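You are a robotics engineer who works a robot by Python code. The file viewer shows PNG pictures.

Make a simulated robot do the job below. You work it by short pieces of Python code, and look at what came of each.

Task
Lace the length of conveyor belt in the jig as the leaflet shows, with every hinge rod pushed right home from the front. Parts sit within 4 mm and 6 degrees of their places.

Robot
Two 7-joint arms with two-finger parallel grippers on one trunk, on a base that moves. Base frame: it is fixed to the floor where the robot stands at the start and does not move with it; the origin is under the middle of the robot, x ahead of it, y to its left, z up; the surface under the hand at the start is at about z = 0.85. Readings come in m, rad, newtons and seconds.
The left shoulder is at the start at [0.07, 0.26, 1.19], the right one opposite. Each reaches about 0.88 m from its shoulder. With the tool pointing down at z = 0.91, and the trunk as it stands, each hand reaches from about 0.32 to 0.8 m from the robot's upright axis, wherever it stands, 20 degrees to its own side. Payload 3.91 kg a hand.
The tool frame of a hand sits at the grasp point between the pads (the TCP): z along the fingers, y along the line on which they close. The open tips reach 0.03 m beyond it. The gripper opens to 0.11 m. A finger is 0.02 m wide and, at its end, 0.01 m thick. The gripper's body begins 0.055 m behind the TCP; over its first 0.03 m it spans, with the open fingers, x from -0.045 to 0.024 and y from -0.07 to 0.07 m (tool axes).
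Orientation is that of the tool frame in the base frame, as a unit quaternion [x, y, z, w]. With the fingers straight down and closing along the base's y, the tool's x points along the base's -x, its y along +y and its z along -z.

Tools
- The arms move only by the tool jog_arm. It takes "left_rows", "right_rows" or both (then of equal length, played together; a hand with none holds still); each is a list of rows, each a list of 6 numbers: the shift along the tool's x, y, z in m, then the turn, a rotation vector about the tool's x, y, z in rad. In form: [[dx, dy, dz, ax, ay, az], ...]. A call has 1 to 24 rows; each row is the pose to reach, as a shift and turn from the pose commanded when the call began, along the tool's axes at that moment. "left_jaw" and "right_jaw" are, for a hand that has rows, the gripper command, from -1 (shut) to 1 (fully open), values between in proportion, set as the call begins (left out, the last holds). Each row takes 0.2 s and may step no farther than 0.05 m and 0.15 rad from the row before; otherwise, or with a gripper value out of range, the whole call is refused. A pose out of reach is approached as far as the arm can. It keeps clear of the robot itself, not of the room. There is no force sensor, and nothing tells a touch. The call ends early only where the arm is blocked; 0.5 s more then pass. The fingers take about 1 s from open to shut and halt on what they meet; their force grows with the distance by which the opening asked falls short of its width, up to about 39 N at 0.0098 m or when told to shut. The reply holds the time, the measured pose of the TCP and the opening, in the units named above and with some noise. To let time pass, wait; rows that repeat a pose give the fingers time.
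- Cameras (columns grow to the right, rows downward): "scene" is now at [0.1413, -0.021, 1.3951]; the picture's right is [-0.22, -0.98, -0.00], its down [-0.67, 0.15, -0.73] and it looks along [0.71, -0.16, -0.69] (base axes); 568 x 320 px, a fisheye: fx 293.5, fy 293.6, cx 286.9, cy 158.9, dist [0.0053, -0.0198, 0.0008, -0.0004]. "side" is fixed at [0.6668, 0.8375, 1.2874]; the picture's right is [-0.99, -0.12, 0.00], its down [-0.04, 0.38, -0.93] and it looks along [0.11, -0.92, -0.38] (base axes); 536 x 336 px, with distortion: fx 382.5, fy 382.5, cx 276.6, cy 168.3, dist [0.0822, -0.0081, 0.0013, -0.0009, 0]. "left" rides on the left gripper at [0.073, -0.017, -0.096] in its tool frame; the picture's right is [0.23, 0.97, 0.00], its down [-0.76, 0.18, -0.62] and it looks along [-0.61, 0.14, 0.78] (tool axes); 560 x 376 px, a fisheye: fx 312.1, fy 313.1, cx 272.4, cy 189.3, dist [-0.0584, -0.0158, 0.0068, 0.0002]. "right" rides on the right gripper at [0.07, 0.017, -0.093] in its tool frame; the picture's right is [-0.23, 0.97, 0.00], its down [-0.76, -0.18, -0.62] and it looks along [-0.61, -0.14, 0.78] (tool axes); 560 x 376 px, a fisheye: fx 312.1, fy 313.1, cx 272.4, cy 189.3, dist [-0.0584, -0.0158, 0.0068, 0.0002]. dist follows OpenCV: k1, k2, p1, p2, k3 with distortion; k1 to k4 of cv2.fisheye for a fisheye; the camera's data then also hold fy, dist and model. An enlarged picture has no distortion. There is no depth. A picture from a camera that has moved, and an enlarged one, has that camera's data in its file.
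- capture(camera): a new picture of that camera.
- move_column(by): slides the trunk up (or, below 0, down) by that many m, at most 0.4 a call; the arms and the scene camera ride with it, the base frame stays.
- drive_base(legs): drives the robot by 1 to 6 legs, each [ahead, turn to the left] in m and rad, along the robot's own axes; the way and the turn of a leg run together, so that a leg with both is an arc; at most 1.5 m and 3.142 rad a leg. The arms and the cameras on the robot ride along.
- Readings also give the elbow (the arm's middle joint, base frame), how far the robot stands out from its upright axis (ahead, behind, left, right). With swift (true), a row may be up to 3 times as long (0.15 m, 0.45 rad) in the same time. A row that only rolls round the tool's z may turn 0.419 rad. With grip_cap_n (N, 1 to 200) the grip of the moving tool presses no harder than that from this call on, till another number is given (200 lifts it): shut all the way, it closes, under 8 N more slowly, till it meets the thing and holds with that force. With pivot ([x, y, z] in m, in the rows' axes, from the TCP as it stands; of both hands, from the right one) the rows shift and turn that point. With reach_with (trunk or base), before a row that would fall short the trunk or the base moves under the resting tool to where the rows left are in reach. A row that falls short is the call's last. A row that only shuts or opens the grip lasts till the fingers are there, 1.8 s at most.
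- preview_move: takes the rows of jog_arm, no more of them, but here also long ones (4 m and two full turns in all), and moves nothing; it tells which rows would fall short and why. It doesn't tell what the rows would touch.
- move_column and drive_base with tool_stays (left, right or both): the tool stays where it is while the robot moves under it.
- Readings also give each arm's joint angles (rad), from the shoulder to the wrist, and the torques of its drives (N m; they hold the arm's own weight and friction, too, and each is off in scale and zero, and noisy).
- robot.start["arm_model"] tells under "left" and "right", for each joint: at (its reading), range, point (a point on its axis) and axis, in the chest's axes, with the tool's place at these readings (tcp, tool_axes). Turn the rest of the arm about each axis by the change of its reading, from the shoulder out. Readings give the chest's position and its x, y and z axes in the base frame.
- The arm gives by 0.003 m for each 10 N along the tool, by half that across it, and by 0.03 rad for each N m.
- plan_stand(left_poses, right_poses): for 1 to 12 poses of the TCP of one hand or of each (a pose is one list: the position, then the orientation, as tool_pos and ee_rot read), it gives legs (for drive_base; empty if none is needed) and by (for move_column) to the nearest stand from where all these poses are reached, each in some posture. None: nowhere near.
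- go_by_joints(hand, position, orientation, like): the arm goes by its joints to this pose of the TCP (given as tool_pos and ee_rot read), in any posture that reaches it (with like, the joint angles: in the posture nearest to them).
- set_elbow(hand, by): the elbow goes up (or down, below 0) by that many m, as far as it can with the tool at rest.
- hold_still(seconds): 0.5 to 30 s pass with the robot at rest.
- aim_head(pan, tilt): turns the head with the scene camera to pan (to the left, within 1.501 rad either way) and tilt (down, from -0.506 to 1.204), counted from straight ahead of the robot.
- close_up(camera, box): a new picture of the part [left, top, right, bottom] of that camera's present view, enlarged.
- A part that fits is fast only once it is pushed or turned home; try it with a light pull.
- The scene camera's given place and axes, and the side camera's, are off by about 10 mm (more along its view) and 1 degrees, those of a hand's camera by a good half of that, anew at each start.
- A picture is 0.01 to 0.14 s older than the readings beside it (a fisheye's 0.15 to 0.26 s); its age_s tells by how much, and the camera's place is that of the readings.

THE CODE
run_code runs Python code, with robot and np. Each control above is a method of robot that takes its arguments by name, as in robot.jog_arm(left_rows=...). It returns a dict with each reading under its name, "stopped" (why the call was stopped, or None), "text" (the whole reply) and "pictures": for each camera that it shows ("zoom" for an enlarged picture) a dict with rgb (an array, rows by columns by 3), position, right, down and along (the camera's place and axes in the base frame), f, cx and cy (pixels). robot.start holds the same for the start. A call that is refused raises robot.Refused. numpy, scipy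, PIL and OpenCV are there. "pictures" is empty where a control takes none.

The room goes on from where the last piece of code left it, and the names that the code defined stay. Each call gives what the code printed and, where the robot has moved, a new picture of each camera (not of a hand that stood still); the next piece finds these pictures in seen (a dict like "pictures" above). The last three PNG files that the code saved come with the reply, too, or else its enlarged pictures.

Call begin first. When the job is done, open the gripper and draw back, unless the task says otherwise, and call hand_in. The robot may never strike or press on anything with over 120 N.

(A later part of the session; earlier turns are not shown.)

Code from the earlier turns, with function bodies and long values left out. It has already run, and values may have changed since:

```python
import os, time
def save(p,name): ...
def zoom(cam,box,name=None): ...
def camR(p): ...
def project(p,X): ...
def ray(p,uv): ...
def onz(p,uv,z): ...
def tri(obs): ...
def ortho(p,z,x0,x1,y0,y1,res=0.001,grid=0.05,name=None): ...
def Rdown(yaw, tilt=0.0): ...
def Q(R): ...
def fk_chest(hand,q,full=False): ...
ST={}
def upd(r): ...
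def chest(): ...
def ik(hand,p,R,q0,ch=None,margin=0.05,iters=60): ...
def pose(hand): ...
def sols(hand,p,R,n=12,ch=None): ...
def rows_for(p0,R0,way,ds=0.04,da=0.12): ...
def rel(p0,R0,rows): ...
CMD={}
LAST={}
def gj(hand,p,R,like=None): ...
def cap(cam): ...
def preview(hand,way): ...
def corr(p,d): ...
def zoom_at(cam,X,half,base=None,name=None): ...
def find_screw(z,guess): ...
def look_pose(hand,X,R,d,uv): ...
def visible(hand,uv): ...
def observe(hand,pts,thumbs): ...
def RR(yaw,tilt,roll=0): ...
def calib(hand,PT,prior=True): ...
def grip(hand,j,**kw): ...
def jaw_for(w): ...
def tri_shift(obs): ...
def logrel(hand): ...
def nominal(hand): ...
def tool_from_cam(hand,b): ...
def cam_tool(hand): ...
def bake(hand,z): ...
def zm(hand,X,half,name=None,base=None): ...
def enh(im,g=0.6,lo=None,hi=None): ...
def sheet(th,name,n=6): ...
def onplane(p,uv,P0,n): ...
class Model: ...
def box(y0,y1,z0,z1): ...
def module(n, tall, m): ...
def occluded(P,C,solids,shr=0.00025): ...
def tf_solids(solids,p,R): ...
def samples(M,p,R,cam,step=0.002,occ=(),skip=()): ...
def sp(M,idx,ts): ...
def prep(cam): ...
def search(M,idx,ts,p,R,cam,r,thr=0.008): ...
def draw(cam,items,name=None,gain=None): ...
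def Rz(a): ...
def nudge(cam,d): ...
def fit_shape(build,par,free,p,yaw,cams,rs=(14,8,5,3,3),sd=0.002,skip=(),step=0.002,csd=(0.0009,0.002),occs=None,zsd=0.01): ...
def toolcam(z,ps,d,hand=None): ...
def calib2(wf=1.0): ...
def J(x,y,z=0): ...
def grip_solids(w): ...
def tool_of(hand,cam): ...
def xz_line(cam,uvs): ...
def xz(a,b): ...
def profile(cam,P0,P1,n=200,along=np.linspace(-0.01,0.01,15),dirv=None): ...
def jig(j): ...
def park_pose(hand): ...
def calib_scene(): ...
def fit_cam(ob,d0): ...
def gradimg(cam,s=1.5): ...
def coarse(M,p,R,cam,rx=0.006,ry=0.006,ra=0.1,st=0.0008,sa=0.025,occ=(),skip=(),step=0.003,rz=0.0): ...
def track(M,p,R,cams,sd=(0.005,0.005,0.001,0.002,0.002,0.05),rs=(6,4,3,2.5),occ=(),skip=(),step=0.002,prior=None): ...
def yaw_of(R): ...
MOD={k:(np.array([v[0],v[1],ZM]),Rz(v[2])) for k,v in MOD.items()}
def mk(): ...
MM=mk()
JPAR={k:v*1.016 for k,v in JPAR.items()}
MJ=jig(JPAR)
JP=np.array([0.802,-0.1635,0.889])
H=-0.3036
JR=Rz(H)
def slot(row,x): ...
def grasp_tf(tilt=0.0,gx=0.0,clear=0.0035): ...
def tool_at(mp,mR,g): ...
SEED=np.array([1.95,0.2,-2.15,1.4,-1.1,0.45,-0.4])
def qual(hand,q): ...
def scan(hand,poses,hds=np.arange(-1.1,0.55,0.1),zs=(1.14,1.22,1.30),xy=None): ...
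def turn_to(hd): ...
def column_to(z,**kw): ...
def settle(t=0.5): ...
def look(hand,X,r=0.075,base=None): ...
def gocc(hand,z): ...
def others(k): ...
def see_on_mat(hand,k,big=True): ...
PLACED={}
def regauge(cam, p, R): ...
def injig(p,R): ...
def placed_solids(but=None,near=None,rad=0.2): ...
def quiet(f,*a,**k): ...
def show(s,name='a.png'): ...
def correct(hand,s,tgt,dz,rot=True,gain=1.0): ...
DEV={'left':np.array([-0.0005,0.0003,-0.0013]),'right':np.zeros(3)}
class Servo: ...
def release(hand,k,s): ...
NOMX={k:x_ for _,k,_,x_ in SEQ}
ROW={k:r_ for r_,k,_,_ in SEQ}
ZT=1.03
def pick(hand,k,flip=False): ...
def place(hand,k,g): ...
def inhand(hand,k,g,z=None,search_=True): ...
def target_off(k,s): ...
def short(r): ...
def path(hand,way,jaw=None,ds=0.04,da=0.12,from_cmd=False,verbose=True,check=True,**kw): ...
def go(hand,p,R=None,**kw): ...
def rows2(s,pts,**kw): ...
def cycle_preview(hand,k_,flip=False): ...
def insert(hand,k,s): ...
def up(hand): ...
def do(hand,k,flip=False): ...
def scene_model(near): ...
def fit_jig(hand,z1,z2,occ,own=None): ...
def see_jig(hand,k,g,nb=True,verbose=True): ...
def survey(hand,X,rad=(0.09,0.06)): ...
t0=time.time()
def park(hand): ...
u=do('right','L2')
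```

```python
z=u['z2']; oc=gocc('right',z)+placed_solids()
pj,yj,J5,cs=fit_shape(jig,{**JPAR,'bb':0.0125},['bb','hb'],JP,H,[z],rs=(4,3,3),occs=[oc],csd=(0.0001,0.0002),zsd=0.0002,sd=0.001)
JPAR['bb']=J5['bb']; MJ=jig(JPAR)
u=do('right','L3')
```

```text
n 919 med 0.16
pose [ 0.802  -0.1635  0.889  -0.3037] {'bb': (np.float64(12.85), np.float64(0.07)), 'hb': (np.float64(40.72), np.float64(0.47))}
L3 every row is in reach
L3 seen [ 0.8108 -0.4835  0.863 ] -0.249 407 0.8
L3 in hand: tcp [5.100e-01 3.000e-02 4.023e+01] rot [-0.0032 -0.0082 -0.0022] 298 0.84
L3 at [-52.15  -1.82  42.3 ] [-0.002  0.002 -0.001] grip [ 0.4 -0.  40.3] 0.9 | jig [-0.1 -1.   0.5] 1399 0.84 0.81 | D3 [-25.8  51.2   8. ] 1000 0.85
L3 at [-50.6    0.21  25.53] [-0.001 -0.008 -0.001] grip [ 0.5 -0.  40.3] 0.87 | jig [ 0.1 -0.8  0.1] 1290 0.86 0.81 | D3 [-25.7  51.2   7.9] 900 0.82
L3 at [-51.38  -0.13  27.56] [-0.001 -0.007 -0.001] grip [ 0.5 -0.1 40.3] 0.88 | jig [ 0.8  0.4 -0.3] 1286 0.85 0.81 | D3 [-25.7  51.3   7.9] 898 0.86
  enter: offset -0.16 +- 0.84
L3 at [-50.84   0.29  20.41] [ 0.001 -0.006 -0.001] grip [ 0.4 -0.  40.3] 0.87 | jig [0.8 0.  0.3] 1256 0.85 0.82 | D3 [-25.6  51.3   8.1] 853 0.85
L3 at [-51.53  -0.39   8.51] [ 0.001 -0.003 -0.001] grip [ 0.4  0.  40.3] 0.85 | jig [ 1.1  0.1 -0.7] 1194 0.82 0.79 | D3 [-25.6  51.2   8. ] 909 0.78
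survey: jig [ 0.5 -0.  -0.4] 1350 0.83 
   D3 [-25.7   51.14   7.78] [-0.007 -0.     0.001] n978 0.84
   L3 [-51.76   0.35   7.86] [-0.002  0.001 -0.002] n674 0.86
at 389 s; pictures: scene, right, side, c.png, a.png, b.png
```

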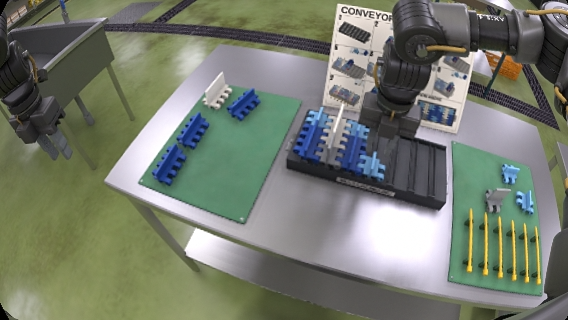

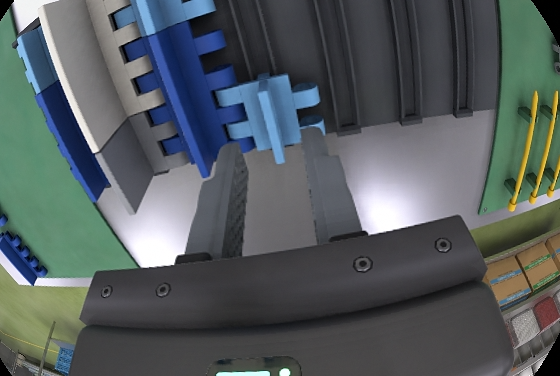

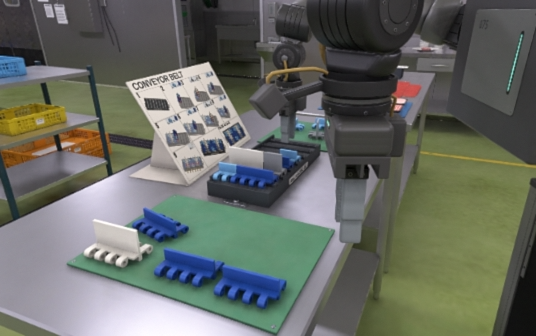

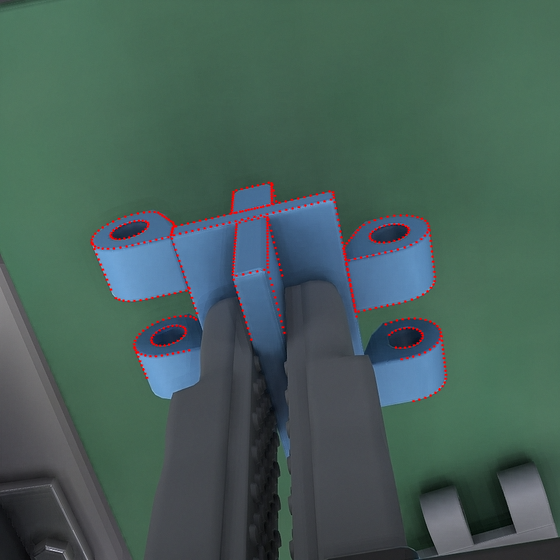

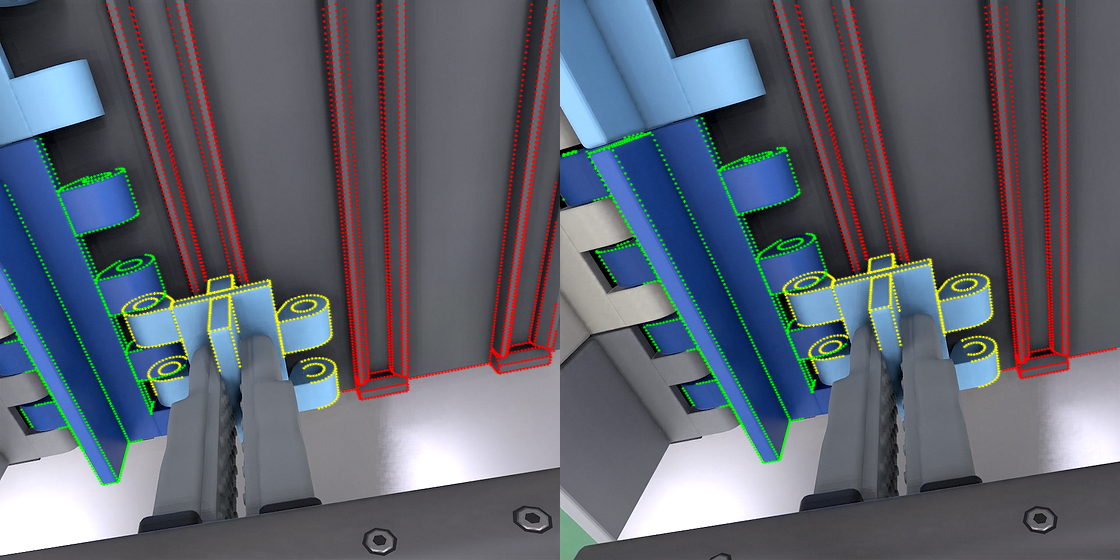

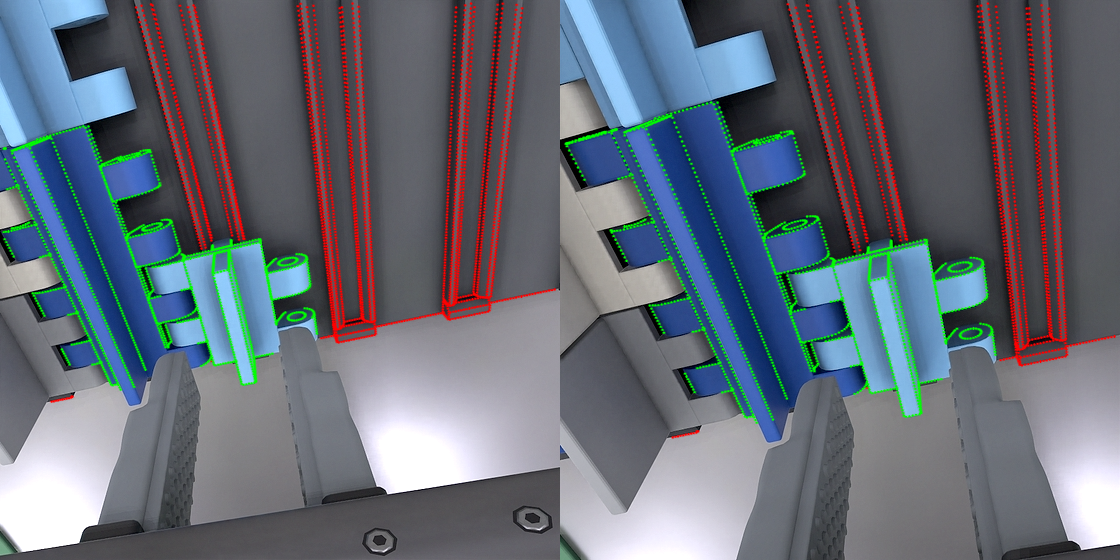

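```python
park('right'); turn_to(-0.55); print(pose('left')[0],ST['chest position'])
u=do('left','D4')
```

```text
base [0.2164, 0.0273, -0.537]
[0.8195 0.1579 1.0986] [0.2208, 0.0314, 1.2286]
D4 every row is in reach
D4 seen [0.8839 0.3037 0.8625] -0.264 689 0.72
D4 in hand: tcp [-0.74  0.39 40.38] rot [-0.0045 -0.0012  0.0013] 493 0.82
D4 at [28.32 -1.09 57.52] [-0.002 -0.001  0.002] grip [-0.8  0.2 39.9] 0.84 | jig [-2.4 -0.7 -3.3] 2282 0.85 0.82 | D3 [-25.3  51.4   8.6] 789 0.86 L2 [50.9 51.2  8.6] 531 0.73
D4 at [28.84  1.27 51.89] [0.    0.001 0.001] grip [-0.9  0.3 39.9] 0.87 | jig [-2.1  0.3 -3.4] 2253 0.85 0.79 | D3 [-25.3  51.3   8.9] 655 0.75 L2 [50.8 51.3  8.6] 521 0.71
D4 at [28.1   0.48 26.79] [-0.    -0.001  0.001] grip [-0.8  0.3 40.1] 0.84 | jig [-2.1  0.3 -2.3] 1691 0.84 0.8 | D3 [-25.5  51.4   8.5] 525 0.78 L2 [50.8 51.3  8.5] 560 0.78
D4 at [25.91 -0.35 26.86] [-0.001 -0.002  0.001] grip [-0.7  0.2 40. ] 0.84 | jig [-1.5 -1.3 -2.9] 1791 0.82 0.79 | D3 [-25.4  51.4   8.7] 584 0.71 L2 [50.9 51.1  8.8] 649 0.73
  enter: offset 0.03 +- 0.91
D4 at [24.98 -0.38 18.08] [-0.002 -0.002  0.002] grip [-0.7  0.3 40.1] 0.8 | jig [-1.7  1.  -2.9] 1621 0.82 0.8 | D3 [-25.3  51.3   8.7] 526 0.78 L2 [50.8 51.1  8.5] 615 0.77
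D4 at [24.33 -0.26  8.58] [ 0.002 -0.006 -0.   ] grip [-0.7  0.3 40.1] 0.81 | jig [-0.9 -0.2 -2.5] 1502 0.83 0.83 | D3 [-25.7  51.2   8.3] 438 0.81 L2 [50.7 51.   8.5] 614 0.75
D4 at [24.44  0.19  8.55] [ 0.001 -0.003  0.   ] grip [-0.7  0.4 40.1] 0.82 | jig [-2.3  0.1 -2. ] 1455 0.79 0.81 | D3 [-25.6  51.1   8.3] 457 0.76 L2 [50.7 50.9  8.5] 647 0.80
D4 at [25.63  0.35  8.78] [-0.     0.002 -0.001] grip [-0.8  0.4 40.2] 0.83 | jig [-1.2  1.  -2.5] 1455 0.79 0.78 | D3 [-25.8  51.3   8.4] 455 0.78 L2 [50.7 50.9  8.7] 659 0.82
survey: jig [-1.7  0.  -2.1] 1849 0.82 
   D3 [-25.97  51.48   8.02] [ 0.006  0.004 -0.001] n528 0.71
   L2 [50.86 50.89  9.33] [ 0.     0.002 -0.003] n696 0.79
   L3 [-51.41   0.34   8.39] [-0.012  0.004 -0.002] n287 0.85
   D4 [25.57  0.29  8.59] [ 0.002  0.003 -0.002] n1160 0.71
at 420 s; pictures: scene, right, left, side, c.png, a.png, b.png
```

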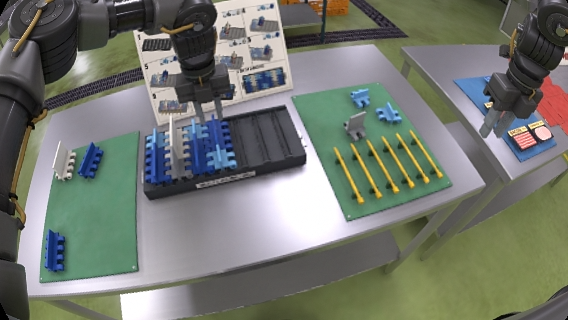

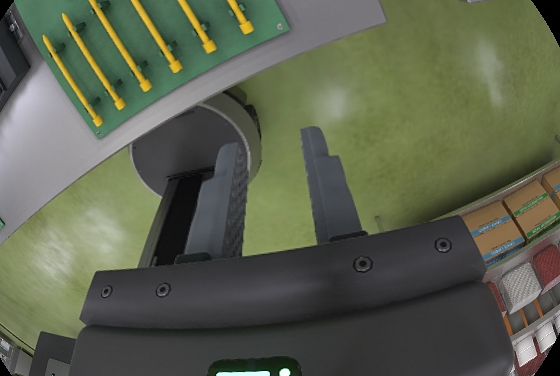

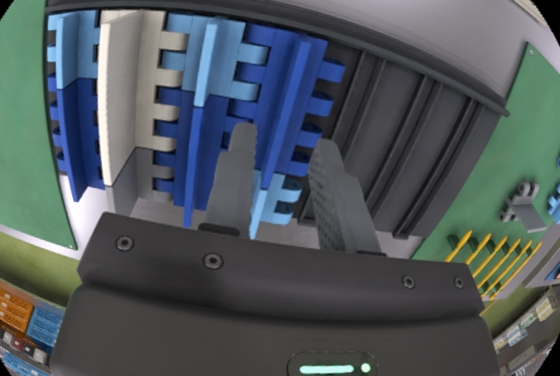

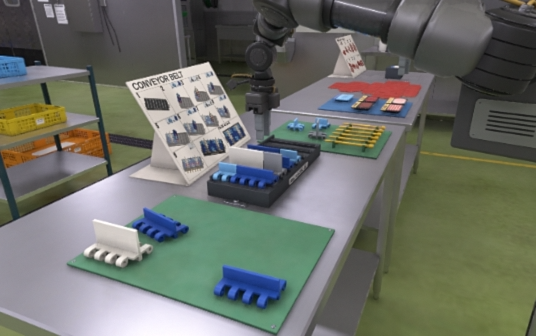

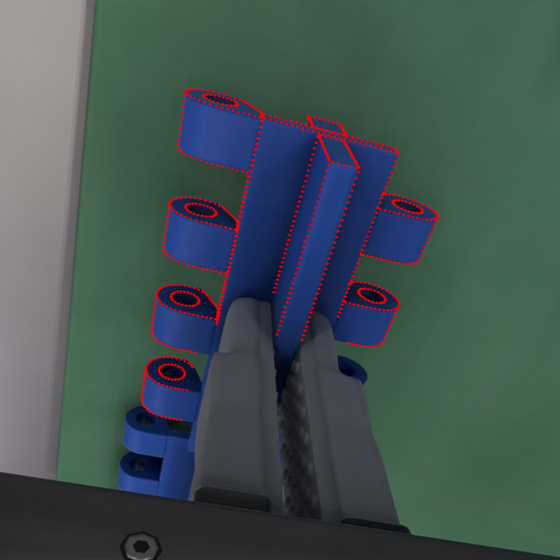

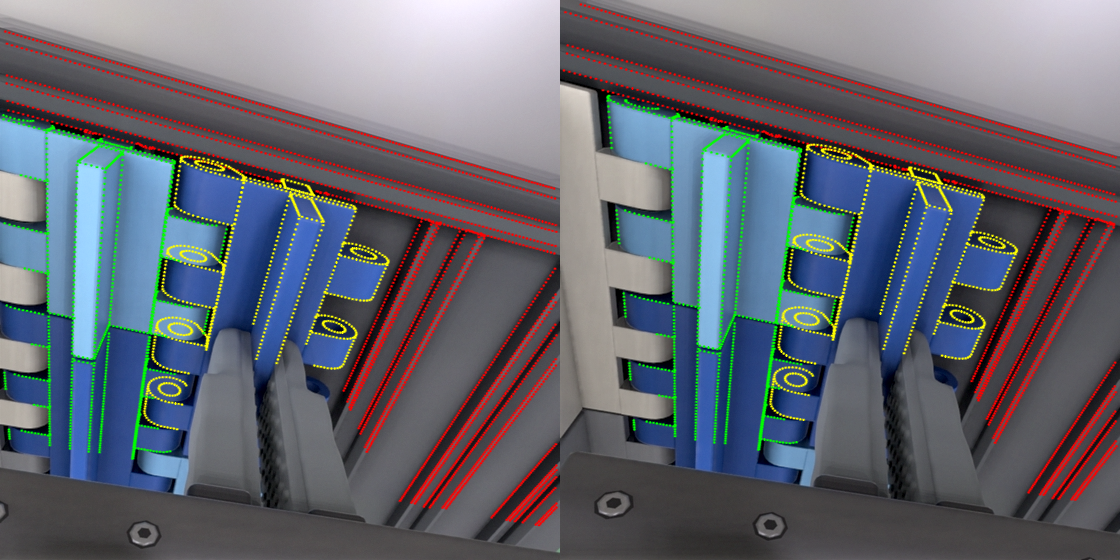

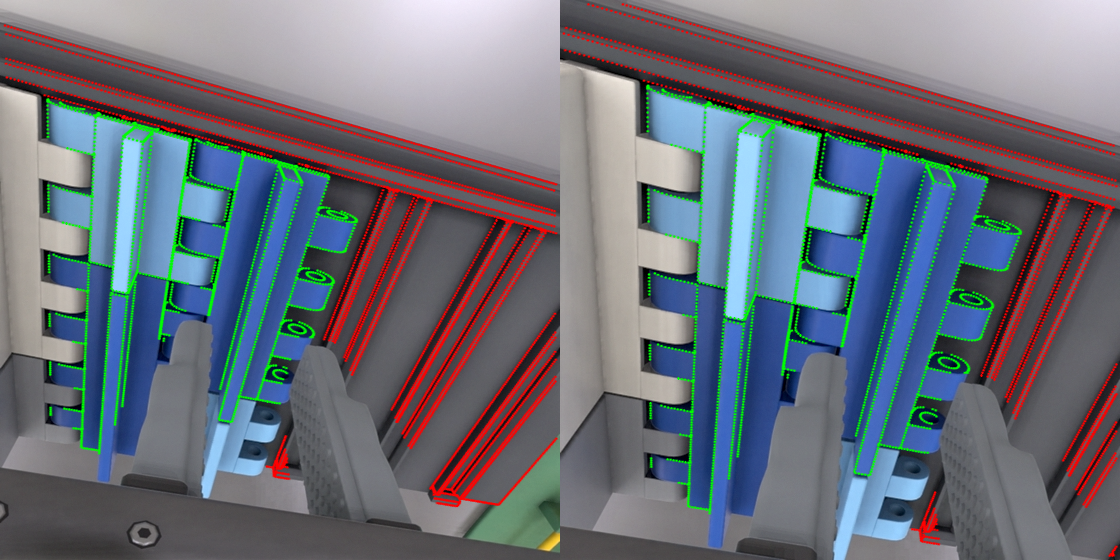

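```python
def do2(hand,k,hd_pick,hd_place,flip=False):
    up(hand); turn_to(hd_pick); F=Rz(np.pi) if flip else np.eye(3)
    a=tool_at(MOD[k][0],MOD[k][1]@F,grasp_tf()); t=preview(hand,[(np.r_[a[0][:2],ZT],a[1]),a,(np.r_[a[0][:2],ZT],a[1])]); print(t)
    if 'every row' not in t: return None
    g=pick(hand,k,flip); LAST['g']=g
    if not g: return None
    turn_to(hd_place); b=tool_at(*slot(ROW[k],NOMX[k]),g)
    t=preview(hand,[(np.r_[b[0][:2],ZT],b[1]),b,(np.r_[b[0][:2],ZT],b[1])]); print(t)
    if 'every row' not in t: return None
    return place(hand,k,g)
u=do2('left','D2',-0.25,-0.65)
```

```text
base [0.2162, 0.0344, -0.259]
every row is in reach
D2 seen [0.7697 0.3419 0.8615] -0.263 718 0.76
D2 in hand: tcp [ 2.27  0.43 41.57] rot [-0.0045  0.0027 -0.0003] 472 0.81
base [0.2208, 0.029, -0.647]
every row is in reach
D2 at [-21.86 -48.13  48.88] [-0.003  0.001  0.003] grip [ 2.3  0.3 41.2] 0.84 | jig [-0.3  0.7 -1.7] 1433 0.9 0.79 | L3 [-52.    0.8   8.6] 396 0.69 D4 [25.2  0.6  8.9] 807 0.77
D2 at [-26.83 -51.37  27.25] [-0.002 -0.002  0.002] grip [ 2.3  0.3 41.1] 0.82 | jig [-1.2  1.  -3.1] 1220 0.89 0.79 | L3 [-52.    0.5   8.6] 502 0.77 D4 [25.2  0.6  8.8] 801 0.73
D2 at [-26.19 -50.61  25.35] [-0.004 -0.002  0.002] grip [ 2.3  0.2 41.1] 0.82 | jig [-1.5  0.3 -1.2] 1214 0.9 0.78 | L3 [-51.9   0.5   8.5] 489 0.81 D4 [25.2  0.6  8.7] 846 0.68
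  enter: offset -0.59 +- 0.41
D2 at [-26.36 -50.78  18.89] [-0.002 -0.001  0.001] grip [ 2.2  0.2 41. ] 0.79 | jig [-1.8 -0.6 -2.8] 1200 0.88 0.76 | L3 [-51.9   0.5   8.7] 481 0.82 D4 [24.7  0.4  9. ] 829 0.72
D2 at [-26.39 -51.01   8.92] [ 0.003 -0.001  0.002] grip [ 2.2  0.3 41.1] 0.81 | jig [-1.   0.5 -2.6] 1153 0.84 0.71 | L3 [-51.9   0.    8.7] 483 0.78 D4 [24.2  0.2  8.7] 779 0.73
survey: jig [-1.5 -0.2 -3.1] 1227 0.89 
   L3 [-52.28   0.45   8.26] [ 0.009  0.001 -0.013] n458 0.77
   D4 [24.17  0.28  9.34] [ 0.003  0.    -0.005] n903 0.70
   D2 [-26.49 -51.12   8.7 ] [ 0.002 -0.006  0.002] n1157 0.79
at 446 s; pictures: scene, right, left, side, c.png, a.png, b.png
```

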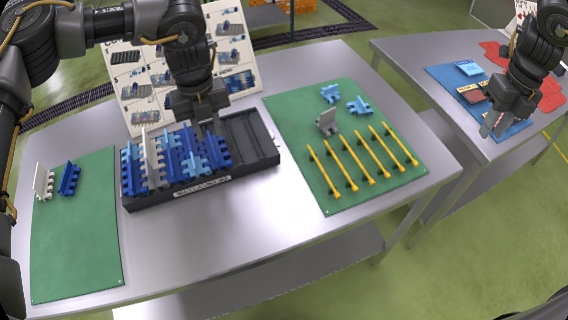

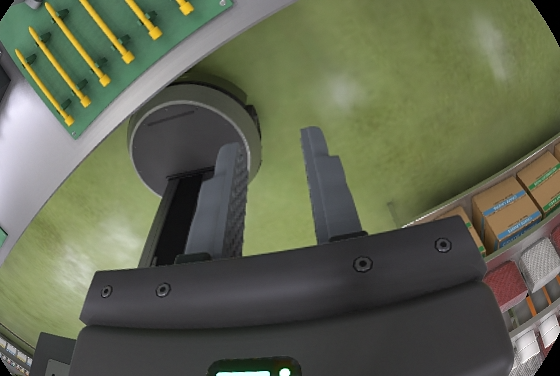

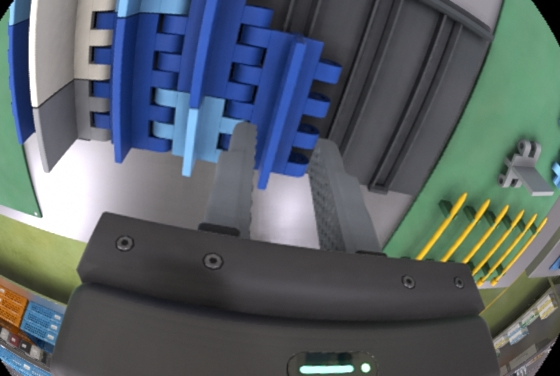

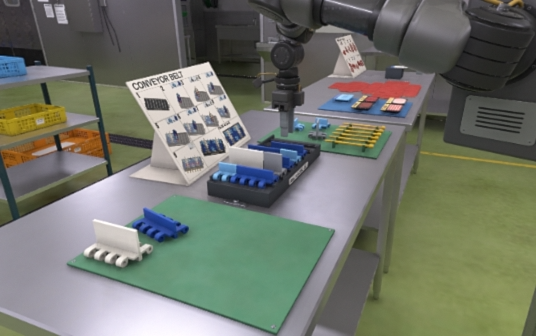

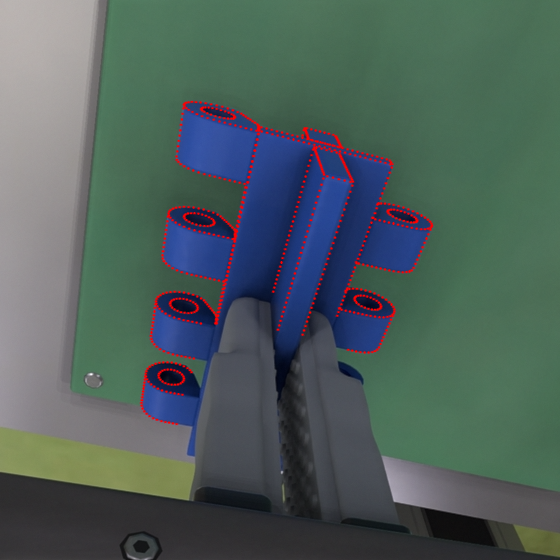

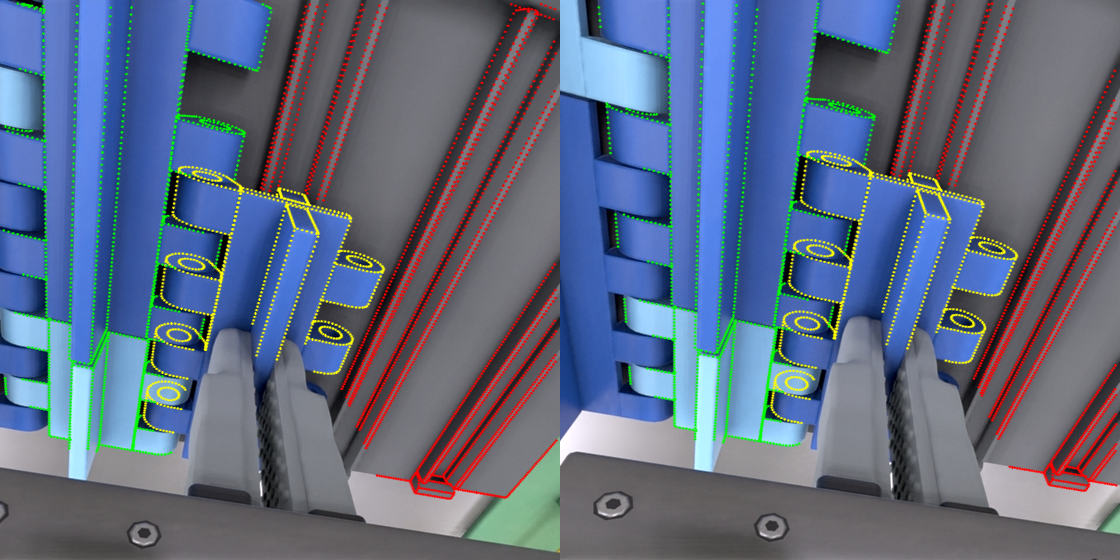

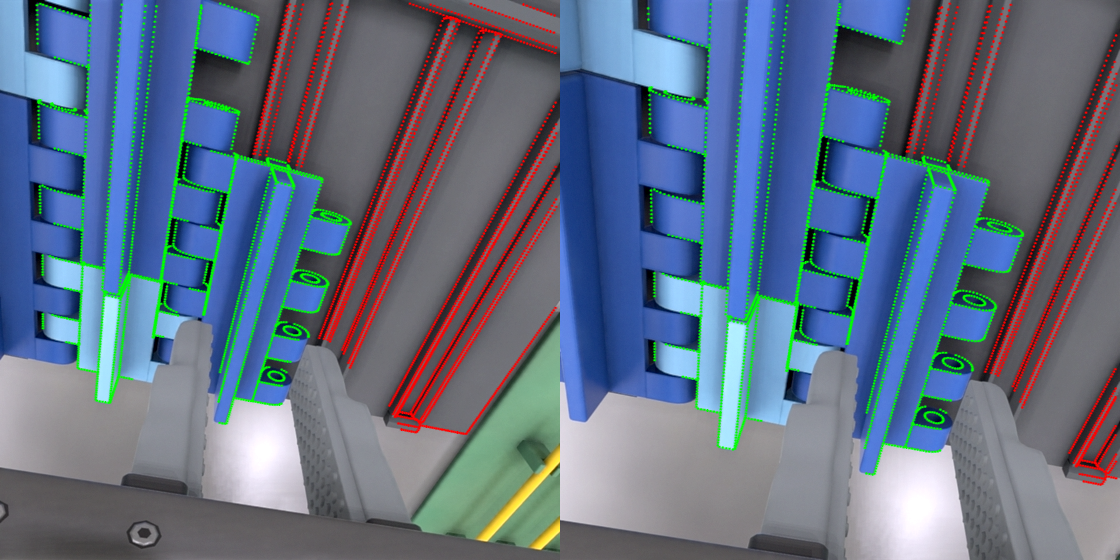

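```python
park('left'); turn_to(0.05)
u=do('right','L5')
```

```text
base [0.2224, 0.0357, 0.04]
L5 every row is in reach
L5 seen [ 0.6643 -0.6154  0.8634] -0.447 404 0.83
L5 in hand: tcp [-6.600e-01  3.000e-02  4.079e+01] rot [-0.0037 -0.0063 -0.0011] 304 0.86
L5 at [ 54.83 -51.79  54.67] [-0.001 -0.006 -0.   ] grip [-0.6 -0.  40.8] 0.89 | jig [ 0.9 -0.  -1. ] 2342 0.9 0.8 | D4 [24.6  0.   8.2] 619 0.87
L5 at [ 52.07 -49.96  51.33] [0.005 0.005 0.   ] grip [-0.7 -0.  40.8] 0.89 | jig [-0.2  0.6 -0.1] 2245 0.9 0.83 | D4 [24.5  0.   8.3] 599 0.89 D2 [-26.3 -51.1   8.4] 76 1.00
L5 at [ 54.05 -51.3   27.72] [0.003 0.005 0.001] grip [-0.7 -0.  40.9] 0.88 | jig [1.1 0.2 0.4] 1807 0.9 0.83 | D4 [24.5  0.   8.1] 551 0.88 D2 [-26.2 -51.1   8.4] 62 0.97
L5 at [ 50.49 -51.15  26.19] [ 0.004  0.005 -0.001] grip [-0.6 -0.1 40.9] 0.88 | jig [ 0.7 -0.1 -0.4] 1813 0.92 0.84 | D4 [24.5  0.1  8.2] 609 0.87
  enter: offset -0.46 +- 0.54
L5 at [ 50.03 -50.07  17.51] [0.001 0.005 0.001] grip [-0.7 -0.1 40.9] 0.88 | jig [ 0.  -0.1 -0.2] 1644 0.92 0.85 | D4 [24.6  0.   8.1] 573 0.86 D2 [-26.  -51.2   8.4] 80 0.99
L5 at [ 49.98 -50.79   8.08] [ 0.004  0.007 -0.   ] grip [-0.8  0.  40.7] 0.87 | jig [-0.  -0.3 -0.8] 1475 0.92 0.87 | D4 [24.5 -0.1  8. ] 634 0.78 D2 [-26.2 -51.1   8.4] 74 0.97
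survey: jig [ 0.4  0.5 -0.8] 1820 0.9 
   D4 [24.23  0.29  7.58] [-0.005  0.008 -0.004] n600 0.88
   D2 [-28.28 -50.66   6.07] [-0.003  0.019  0.002] n378 0.96
   L5 [ 49.89 -50.7    7.76] [ 0.001  0.007 -0.001] n734 0.82
at 475 s; pictures: scene, right, left, side, c.png, a.png, b.png
```

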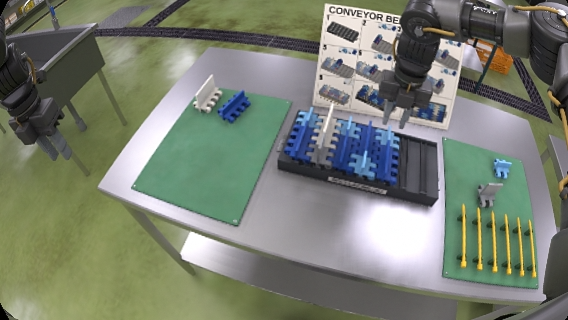

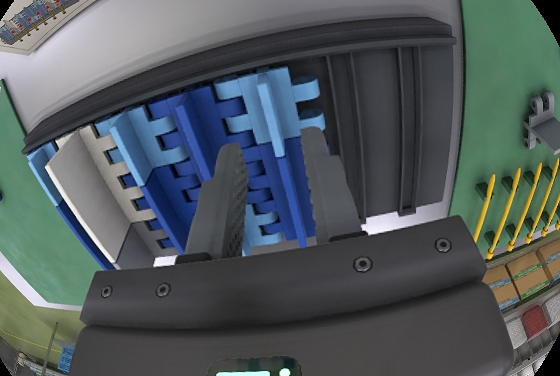

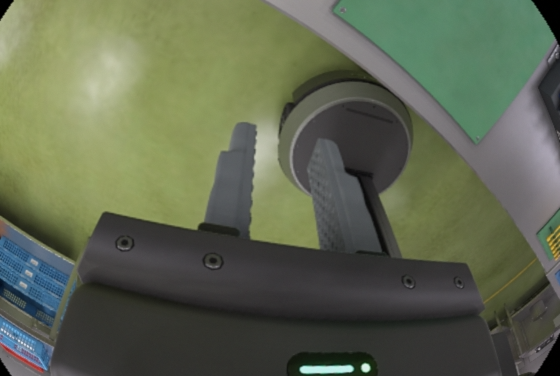

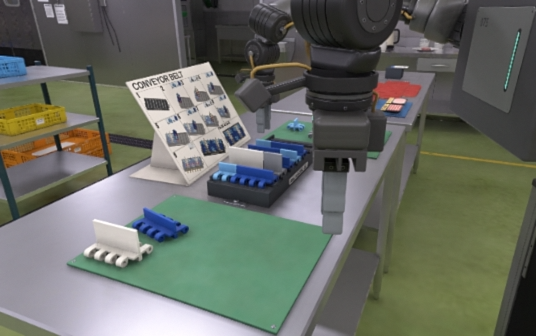

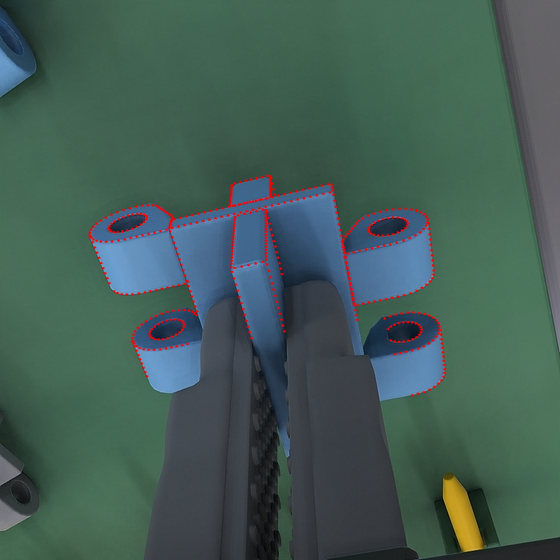

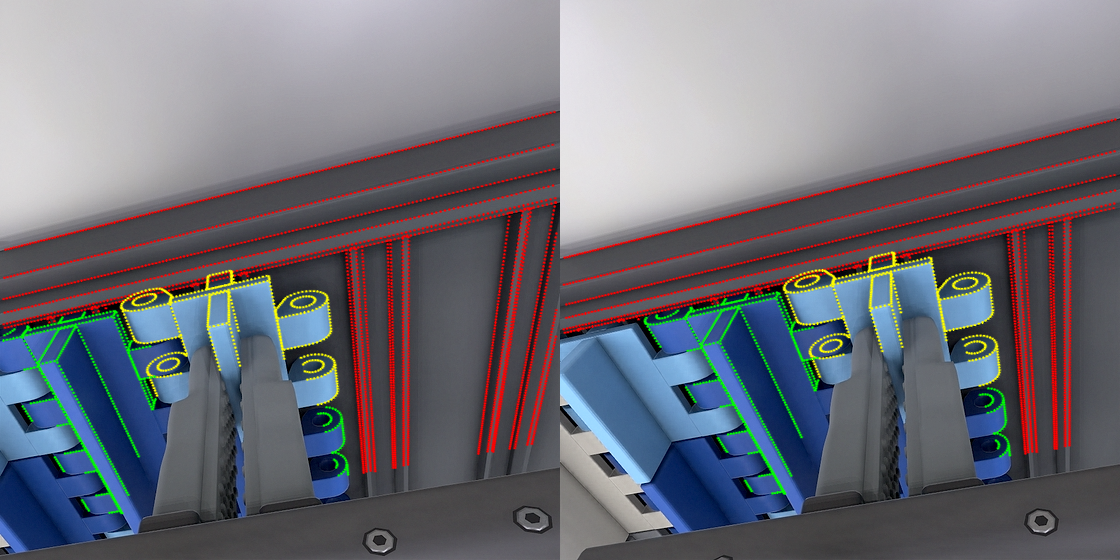

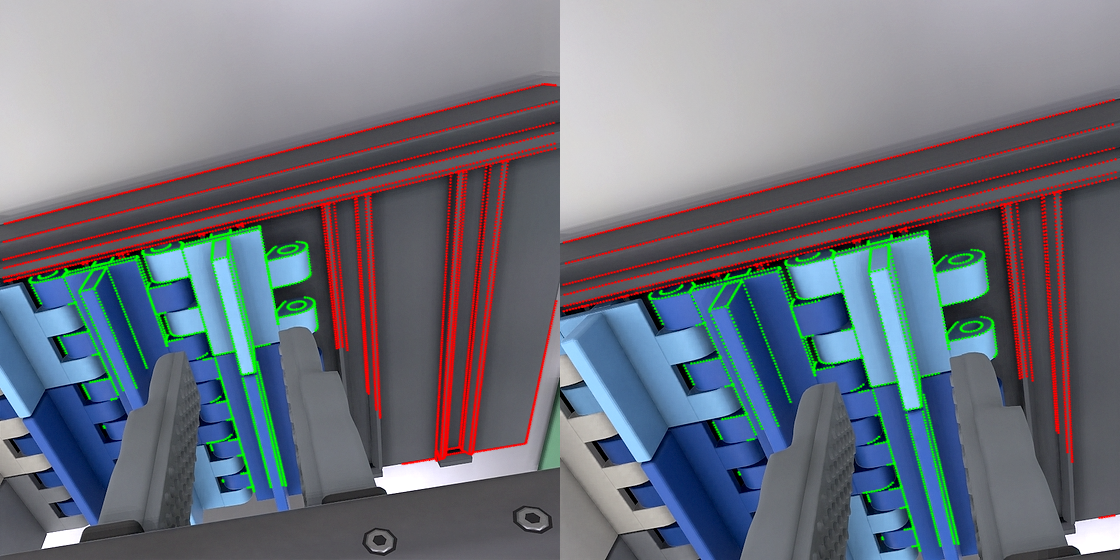

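```python
up('right'); turn_to(-0.1)
u=do('right','G2')
```

```text
base [0.2211, 0.0326, -0.099]
G2 every row is in reach
G2 seen [ 0.6772 -0.4923  0.8637] -1.648 467 0.82
G2 in hand: tcp [-1.82 -0.07 40.33] rot [-0.0013 -0.0104 -0.0023] 329 0.85
G2 at [ -51.65 -104.74   42.4 ] [ 0.001  0.001 -0.004] grip [-2.  -0.  40.3] 0.89 | jig [-0.6 -0.5  0. ] 1173 0.84 0.83 | D2 [-26.6 -51.    7.9] 928 0.89
G2 at [ -52.03 -102.6    26.96] [-0.002 -0.001  0.004] grip [-1.9 -0.1 40.4] 0.86 | jig [0.3 0.1 0.2] 1028 0.87 0.86 | D2 [-26.5 -51.    7.8] 891 0.90
G2 at [ -51.09 -101.3    26.93] [-0.001 -0.001  0.005] grip [-1.9 -0.1 40.4] 0.88 | jig [ 0.5  0.2 -0.4] 1045 0.88 0.86 | D2 [-26.5 -51.    7.9] 901 0.86
  enter: offset -0.57 +- 0.43
G2 at [ -51.59 -100.93   18.98] [-0.001  0.001  0.005] grip [-1.9 -0.1 40.4] 0.87 | jig [1.6 0.9 0.1] 1022 0.91 0.89 | D2 [-26.4 -50.9   8. ] 855 0.82
G2 at [ -51.79 -101.25    8.46] [-0.001  0.005  0.002] grip [-2.  -0.  40.5] 0.84 | jig [-0.2  0.2  0.1] 1011 0.87 0.75 | D2 [-26.3 -50.2   8. ] 901 0.87
survey: jig [-1.  -0.9 -0.6] 1058 0.87 
   D2 [-26.61 -50.34   7.61] [-0.006 -0.002  0.   ] n1016 0.87
   G2 [ -52.02 -101.36    7.74] [ 0.001  0.005 -0.001] n782 0.89
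at 499 s; pictures: scene, right, left, side, c.png, a.png, b.png
```

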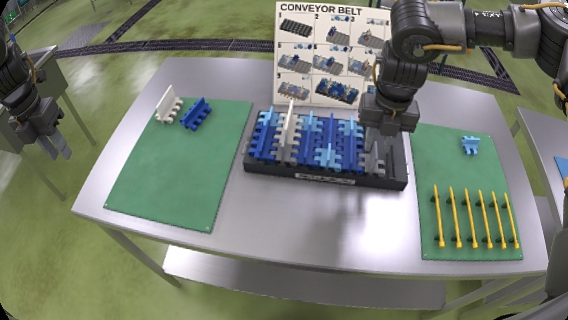

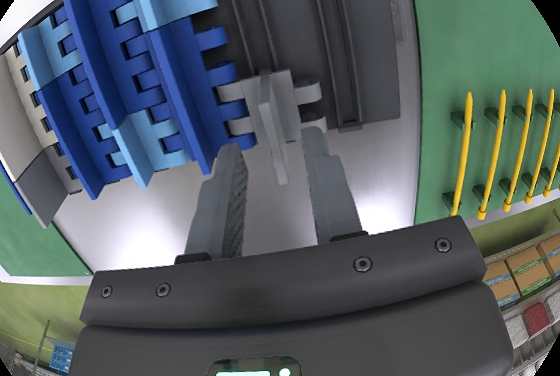

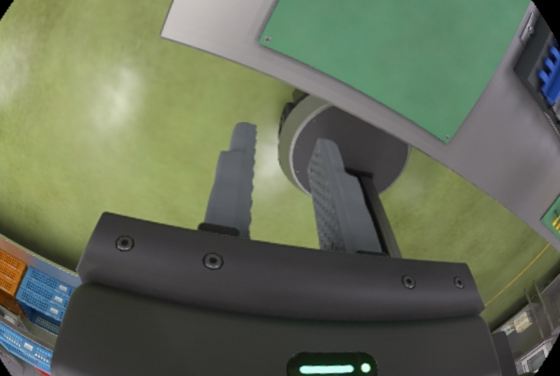

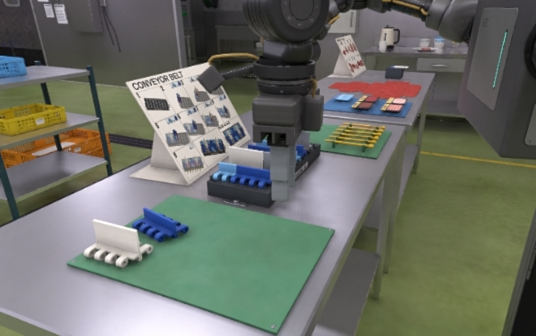

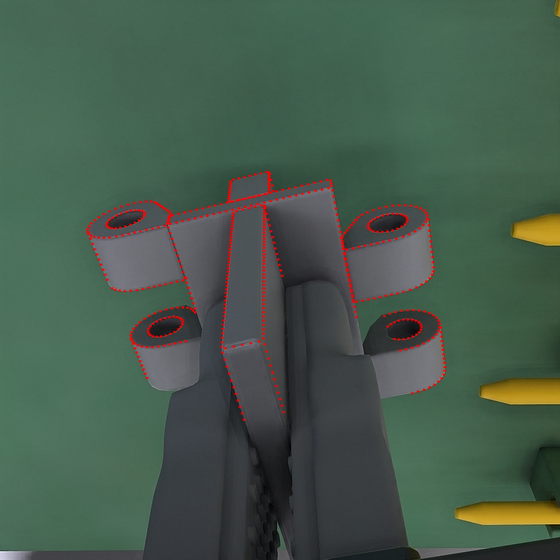

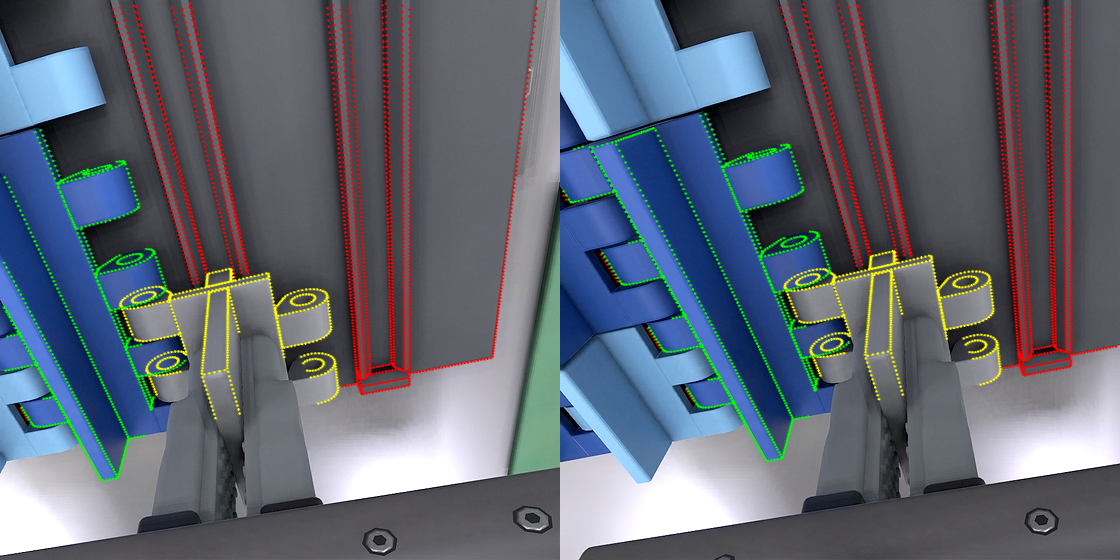

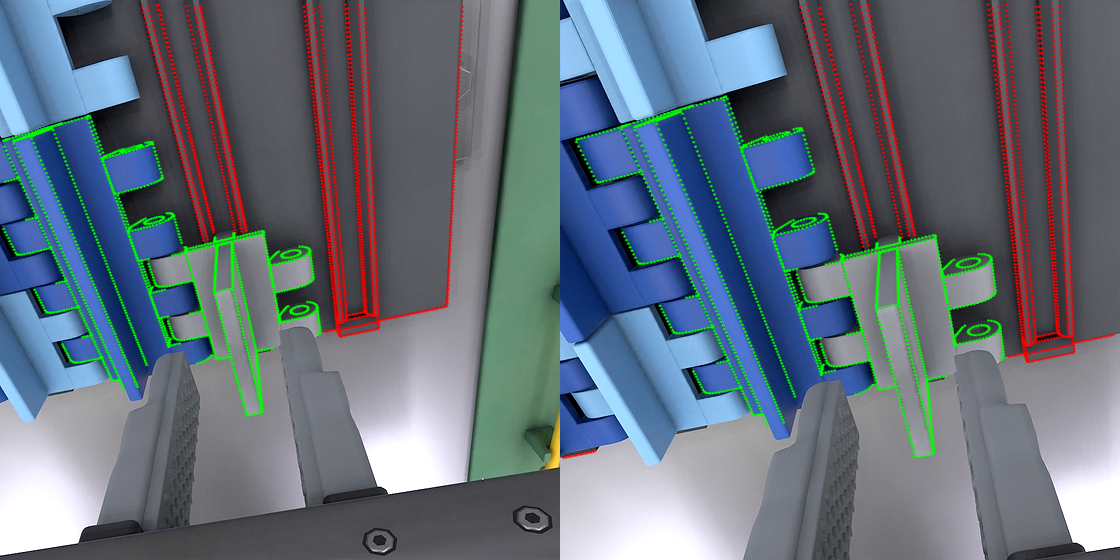

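```python
park('right'); turn_to(-0.8); print(pose('left')[0],ST['chest position'])
u=do2('left','W2',-0.8,-0.8)
```

```text
base [0.2232, 0.0312, -0.797]
[ 0.8352 -0.0012  1.1008] [0.2205, 0.0303, 1.2342]
base [0.2232, 0.0312, -0.797]
left hand would fall short: row 1 (row 1: joint 3, 5 at its end (1 is at the shoulder); short by 0.148 m and 0.209 rad; another posture of the arm reaches the last pose; with reach_with the robot looks for a place from which the rows are in reach)
at 505 s; pictures: scene, right, left, side
```

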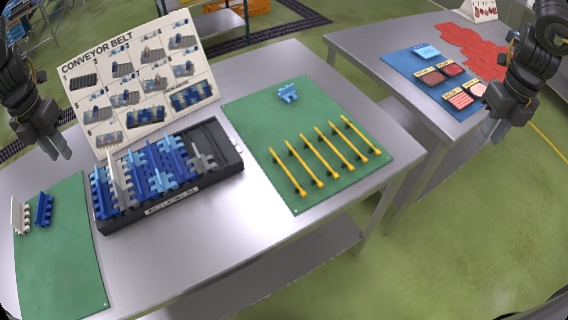

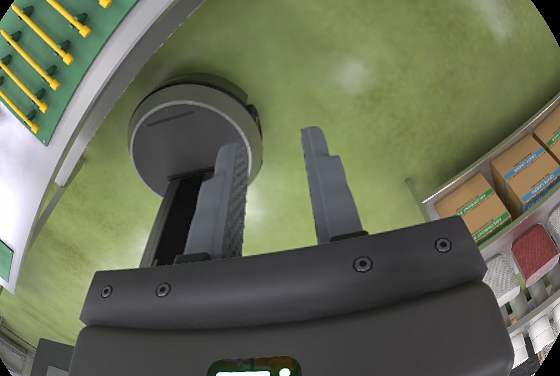

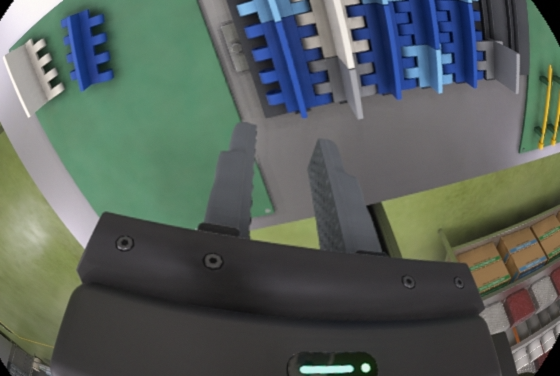

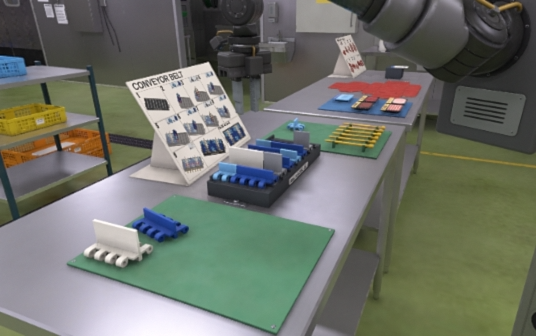

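```python
a=tool_at(*MOD['W2'],grasp_tf()); print(ST['left_joint angles'])
for via in ([0.93,0.0,1.06],[0.97,0.08,1.04]):
    print(via,preview('left',[(np.array(via),a[1]),(np.r_[a[0][:2],ZT],a[1]),a,(np.r_[a[0][:2],ZT],a[1])]))
for z in (1.15,1.2,1.25,1.3):
    for hd in (-0.5,-0.6,-0.7,-0.8,-0.9):
        ch=(np.array([0.2205,0.0303,z]),Rz(hd)); o=[]
        for p in (np.r_[a[0][:2],ZT],a[0]):
            q,e=ik('left',p,a[1],SEED,ch); o.append('%s %.3f'%(q.round(2),e))
        print(z,hd,*o)
```

```text
[2.356, 0.963, -2.255, 1.984, -1.391, 0.382, -0.668]
[0.93, 0.0, 1.06] every row is in reach
[0.97, 0.08, 1.04] every row is in reach
1.15 -0.5 [ 2.03  0.64 -2.52  0.66 -1.42  0.72 -1.45] 0.018 [ 1.78  0.64 -2.52  0.61 -1.19  0.75 -1.33] 0.000
1.15 -0.6 [ 2.14  0.83 -2.52  0.82 -1.42  0.6  -1.4 ] 0.019 [ 1.9   0.85 -2.52  0.83 -1.17  0.62 -1.27] 0.000
1.15 -0.7 [ 2.26  1.02 -2.52  0.93 -1.42  0.46 -1.37] 0.035 [ 2.01  1.04 -2.52  0.93 -1.23  0.5  -1.3 ] 0.000
1.15 -0.8 [ 2.44  1.23 -2.52  1.1  -1.42  0.24 -1.32] 0.072 [ 2.13  1.23 -2.52  0.98 -1.33  0.38 -1.36] 0.000
1.15 -0.9 [ 2.45  1.29 -2.52  0.91 -1.42  0.21 -1.46] 0.105 [ 2.24  1.38 -2.52  0.91 -1.42  0.27 -1.48] 0.012
1.2 -0.5 [ 1.87  0.59 -2.52  0.48 -1.42  0.79 -1.53] 0.006 [ 1.7   0.65 -2.52  0.64 -1.05  0.73 -1.23] 0.000
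1.2 -0.6 [ 2.    0.79 -2.52  0.69 -1.4   0.67 -1.46] 0.000 [ 1.8   0.86 -2.52  0.84 -1.05  0.61 -1.2 ] 0.000
1.2 -0.7 [ 2.15  1.01 -2.52  0.87 -1.42  0.51 -1.41] 0.005 [ 1.89  1.05 -2.52  0.95 -1.09  0.51 -1.22] 0.000
1.2 -0.8 [ 2.24  1.18 -2.52  0.91 -1.42  0.38 -1.42] 0.032 [ 1.99  1.23 -2.52  1.   -1.17  0.4  -1.29] 0.000
1.2 -0.9 [ 2.43  1.37 -2.52  1.   -1.42  0.16 -1.42] 0.071 [ 2.15  1.42 -2.52  0.99 -1.3   0.27 -1.4 ] 0.000
1.25 -0.5 [ 1.8   0.61 -2.52  0.53 -1.28  0.79 -1.43] 0.000 [ 1.58  0.63 -2.52  0.58 -0.94  0.75 -1.18] 0.000
1.25 -0.6 [ 1.95  0.84 -2.52  0.81 -1.25  0.63 -1.32] 0.000 [ 1.68  0.84 -2.52  0.8  -0.92  0.62 -1.13] 0.000
1.25 -0.7 [ 2.06  1.03 -2.52  0.91 -1.3   0.51 -1.34] 0.000 [ 1.75  1.03 -2.52  0.92 -0.94  0.53 -1.15] 0.000
1.25 -0.8 [ 2.2   1.21 -2.52  0.95 -1.4   0.37 -1.4 ] 0.000 [ 1.82  1.21 -2.52  0.98 -1.    0.45 -1.21] 0.000
1.25 -0.9 [ 2.21  1.33 -2.52  0.83 -1.42  0.33 -1.52] 0.029 [ 1.93  1.39 -2.52  1.   -1.09  0.36 -1.3 ] 0.000
1.3 -0.5 [ 1.75  0.65 -2.52  0.64 -1.12  0.74 -1.28] 0.000 [ 1.41  0.56 -2.52  0.36 -0.87  0.84 -1.18] 0.000
1.3 -0.6 [ 1.86  0.86 -2.52  0.84 -1.11  0.61 -1.23] 0.000 [ 1.54  0.8  -2.52  0.71 -0.79  0.65 -1.08] 0.000
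1.3 -0.7 [ 1.95  1.05 -2.52  0.94 -1.17  0.5  -1.26] 0.000 [ 1.59  0.99 -2.51  0.85 -0.79  0.57 -1.08] 0.000
1.3 -0.8 [ 2.07  1.23 -2.52  0.99 -1.26  0.39 -1.33] 0.000 [ 1.64  1.17 -2.51  0.93 -0.81  0.5  -1.12] 0.000
1.3 -0.9 [ 2.25  1.42 -2.52  0.98 -1.4   0.23 -1.44] 0.000 [ 1.69  1.34 -2.52  0.97 -0.85  0.45 -1.18] 0.000
at 505 s; pictures: scene, side
```

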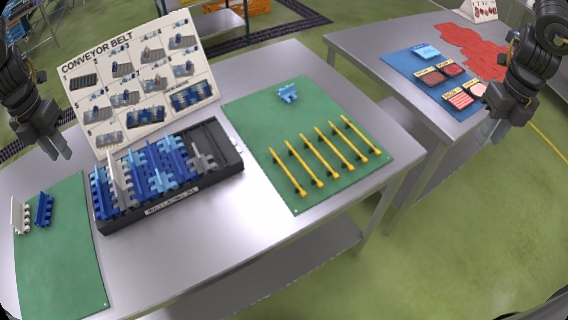

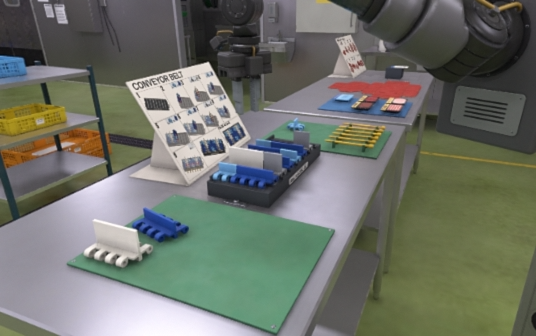

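```python
column_to(1.28); turn_to(-0.66); print(pose('left')[0])
go('left',[0.9,0.1,ZT],RR(0,0),verbose=False)
u=do2('left','W2',-0.66,-0.82)
```

```text
base [0.2208, 0.0324, -0.668]
[0.8346 0.0824 1.1457]
base [0.2208, 0.0324, -0.668]
every row is in reach
W2 seen [1.0351 0.2654 0.8609] -0.303 744 0.77
W2 in hand: tcp [-2.4   0.15 47.21] rot [ 0.0018  0.0051 -0.0022] 523 0.79
bad grasp
at 516 s; pictures: scene, right, left, side, c.png
```

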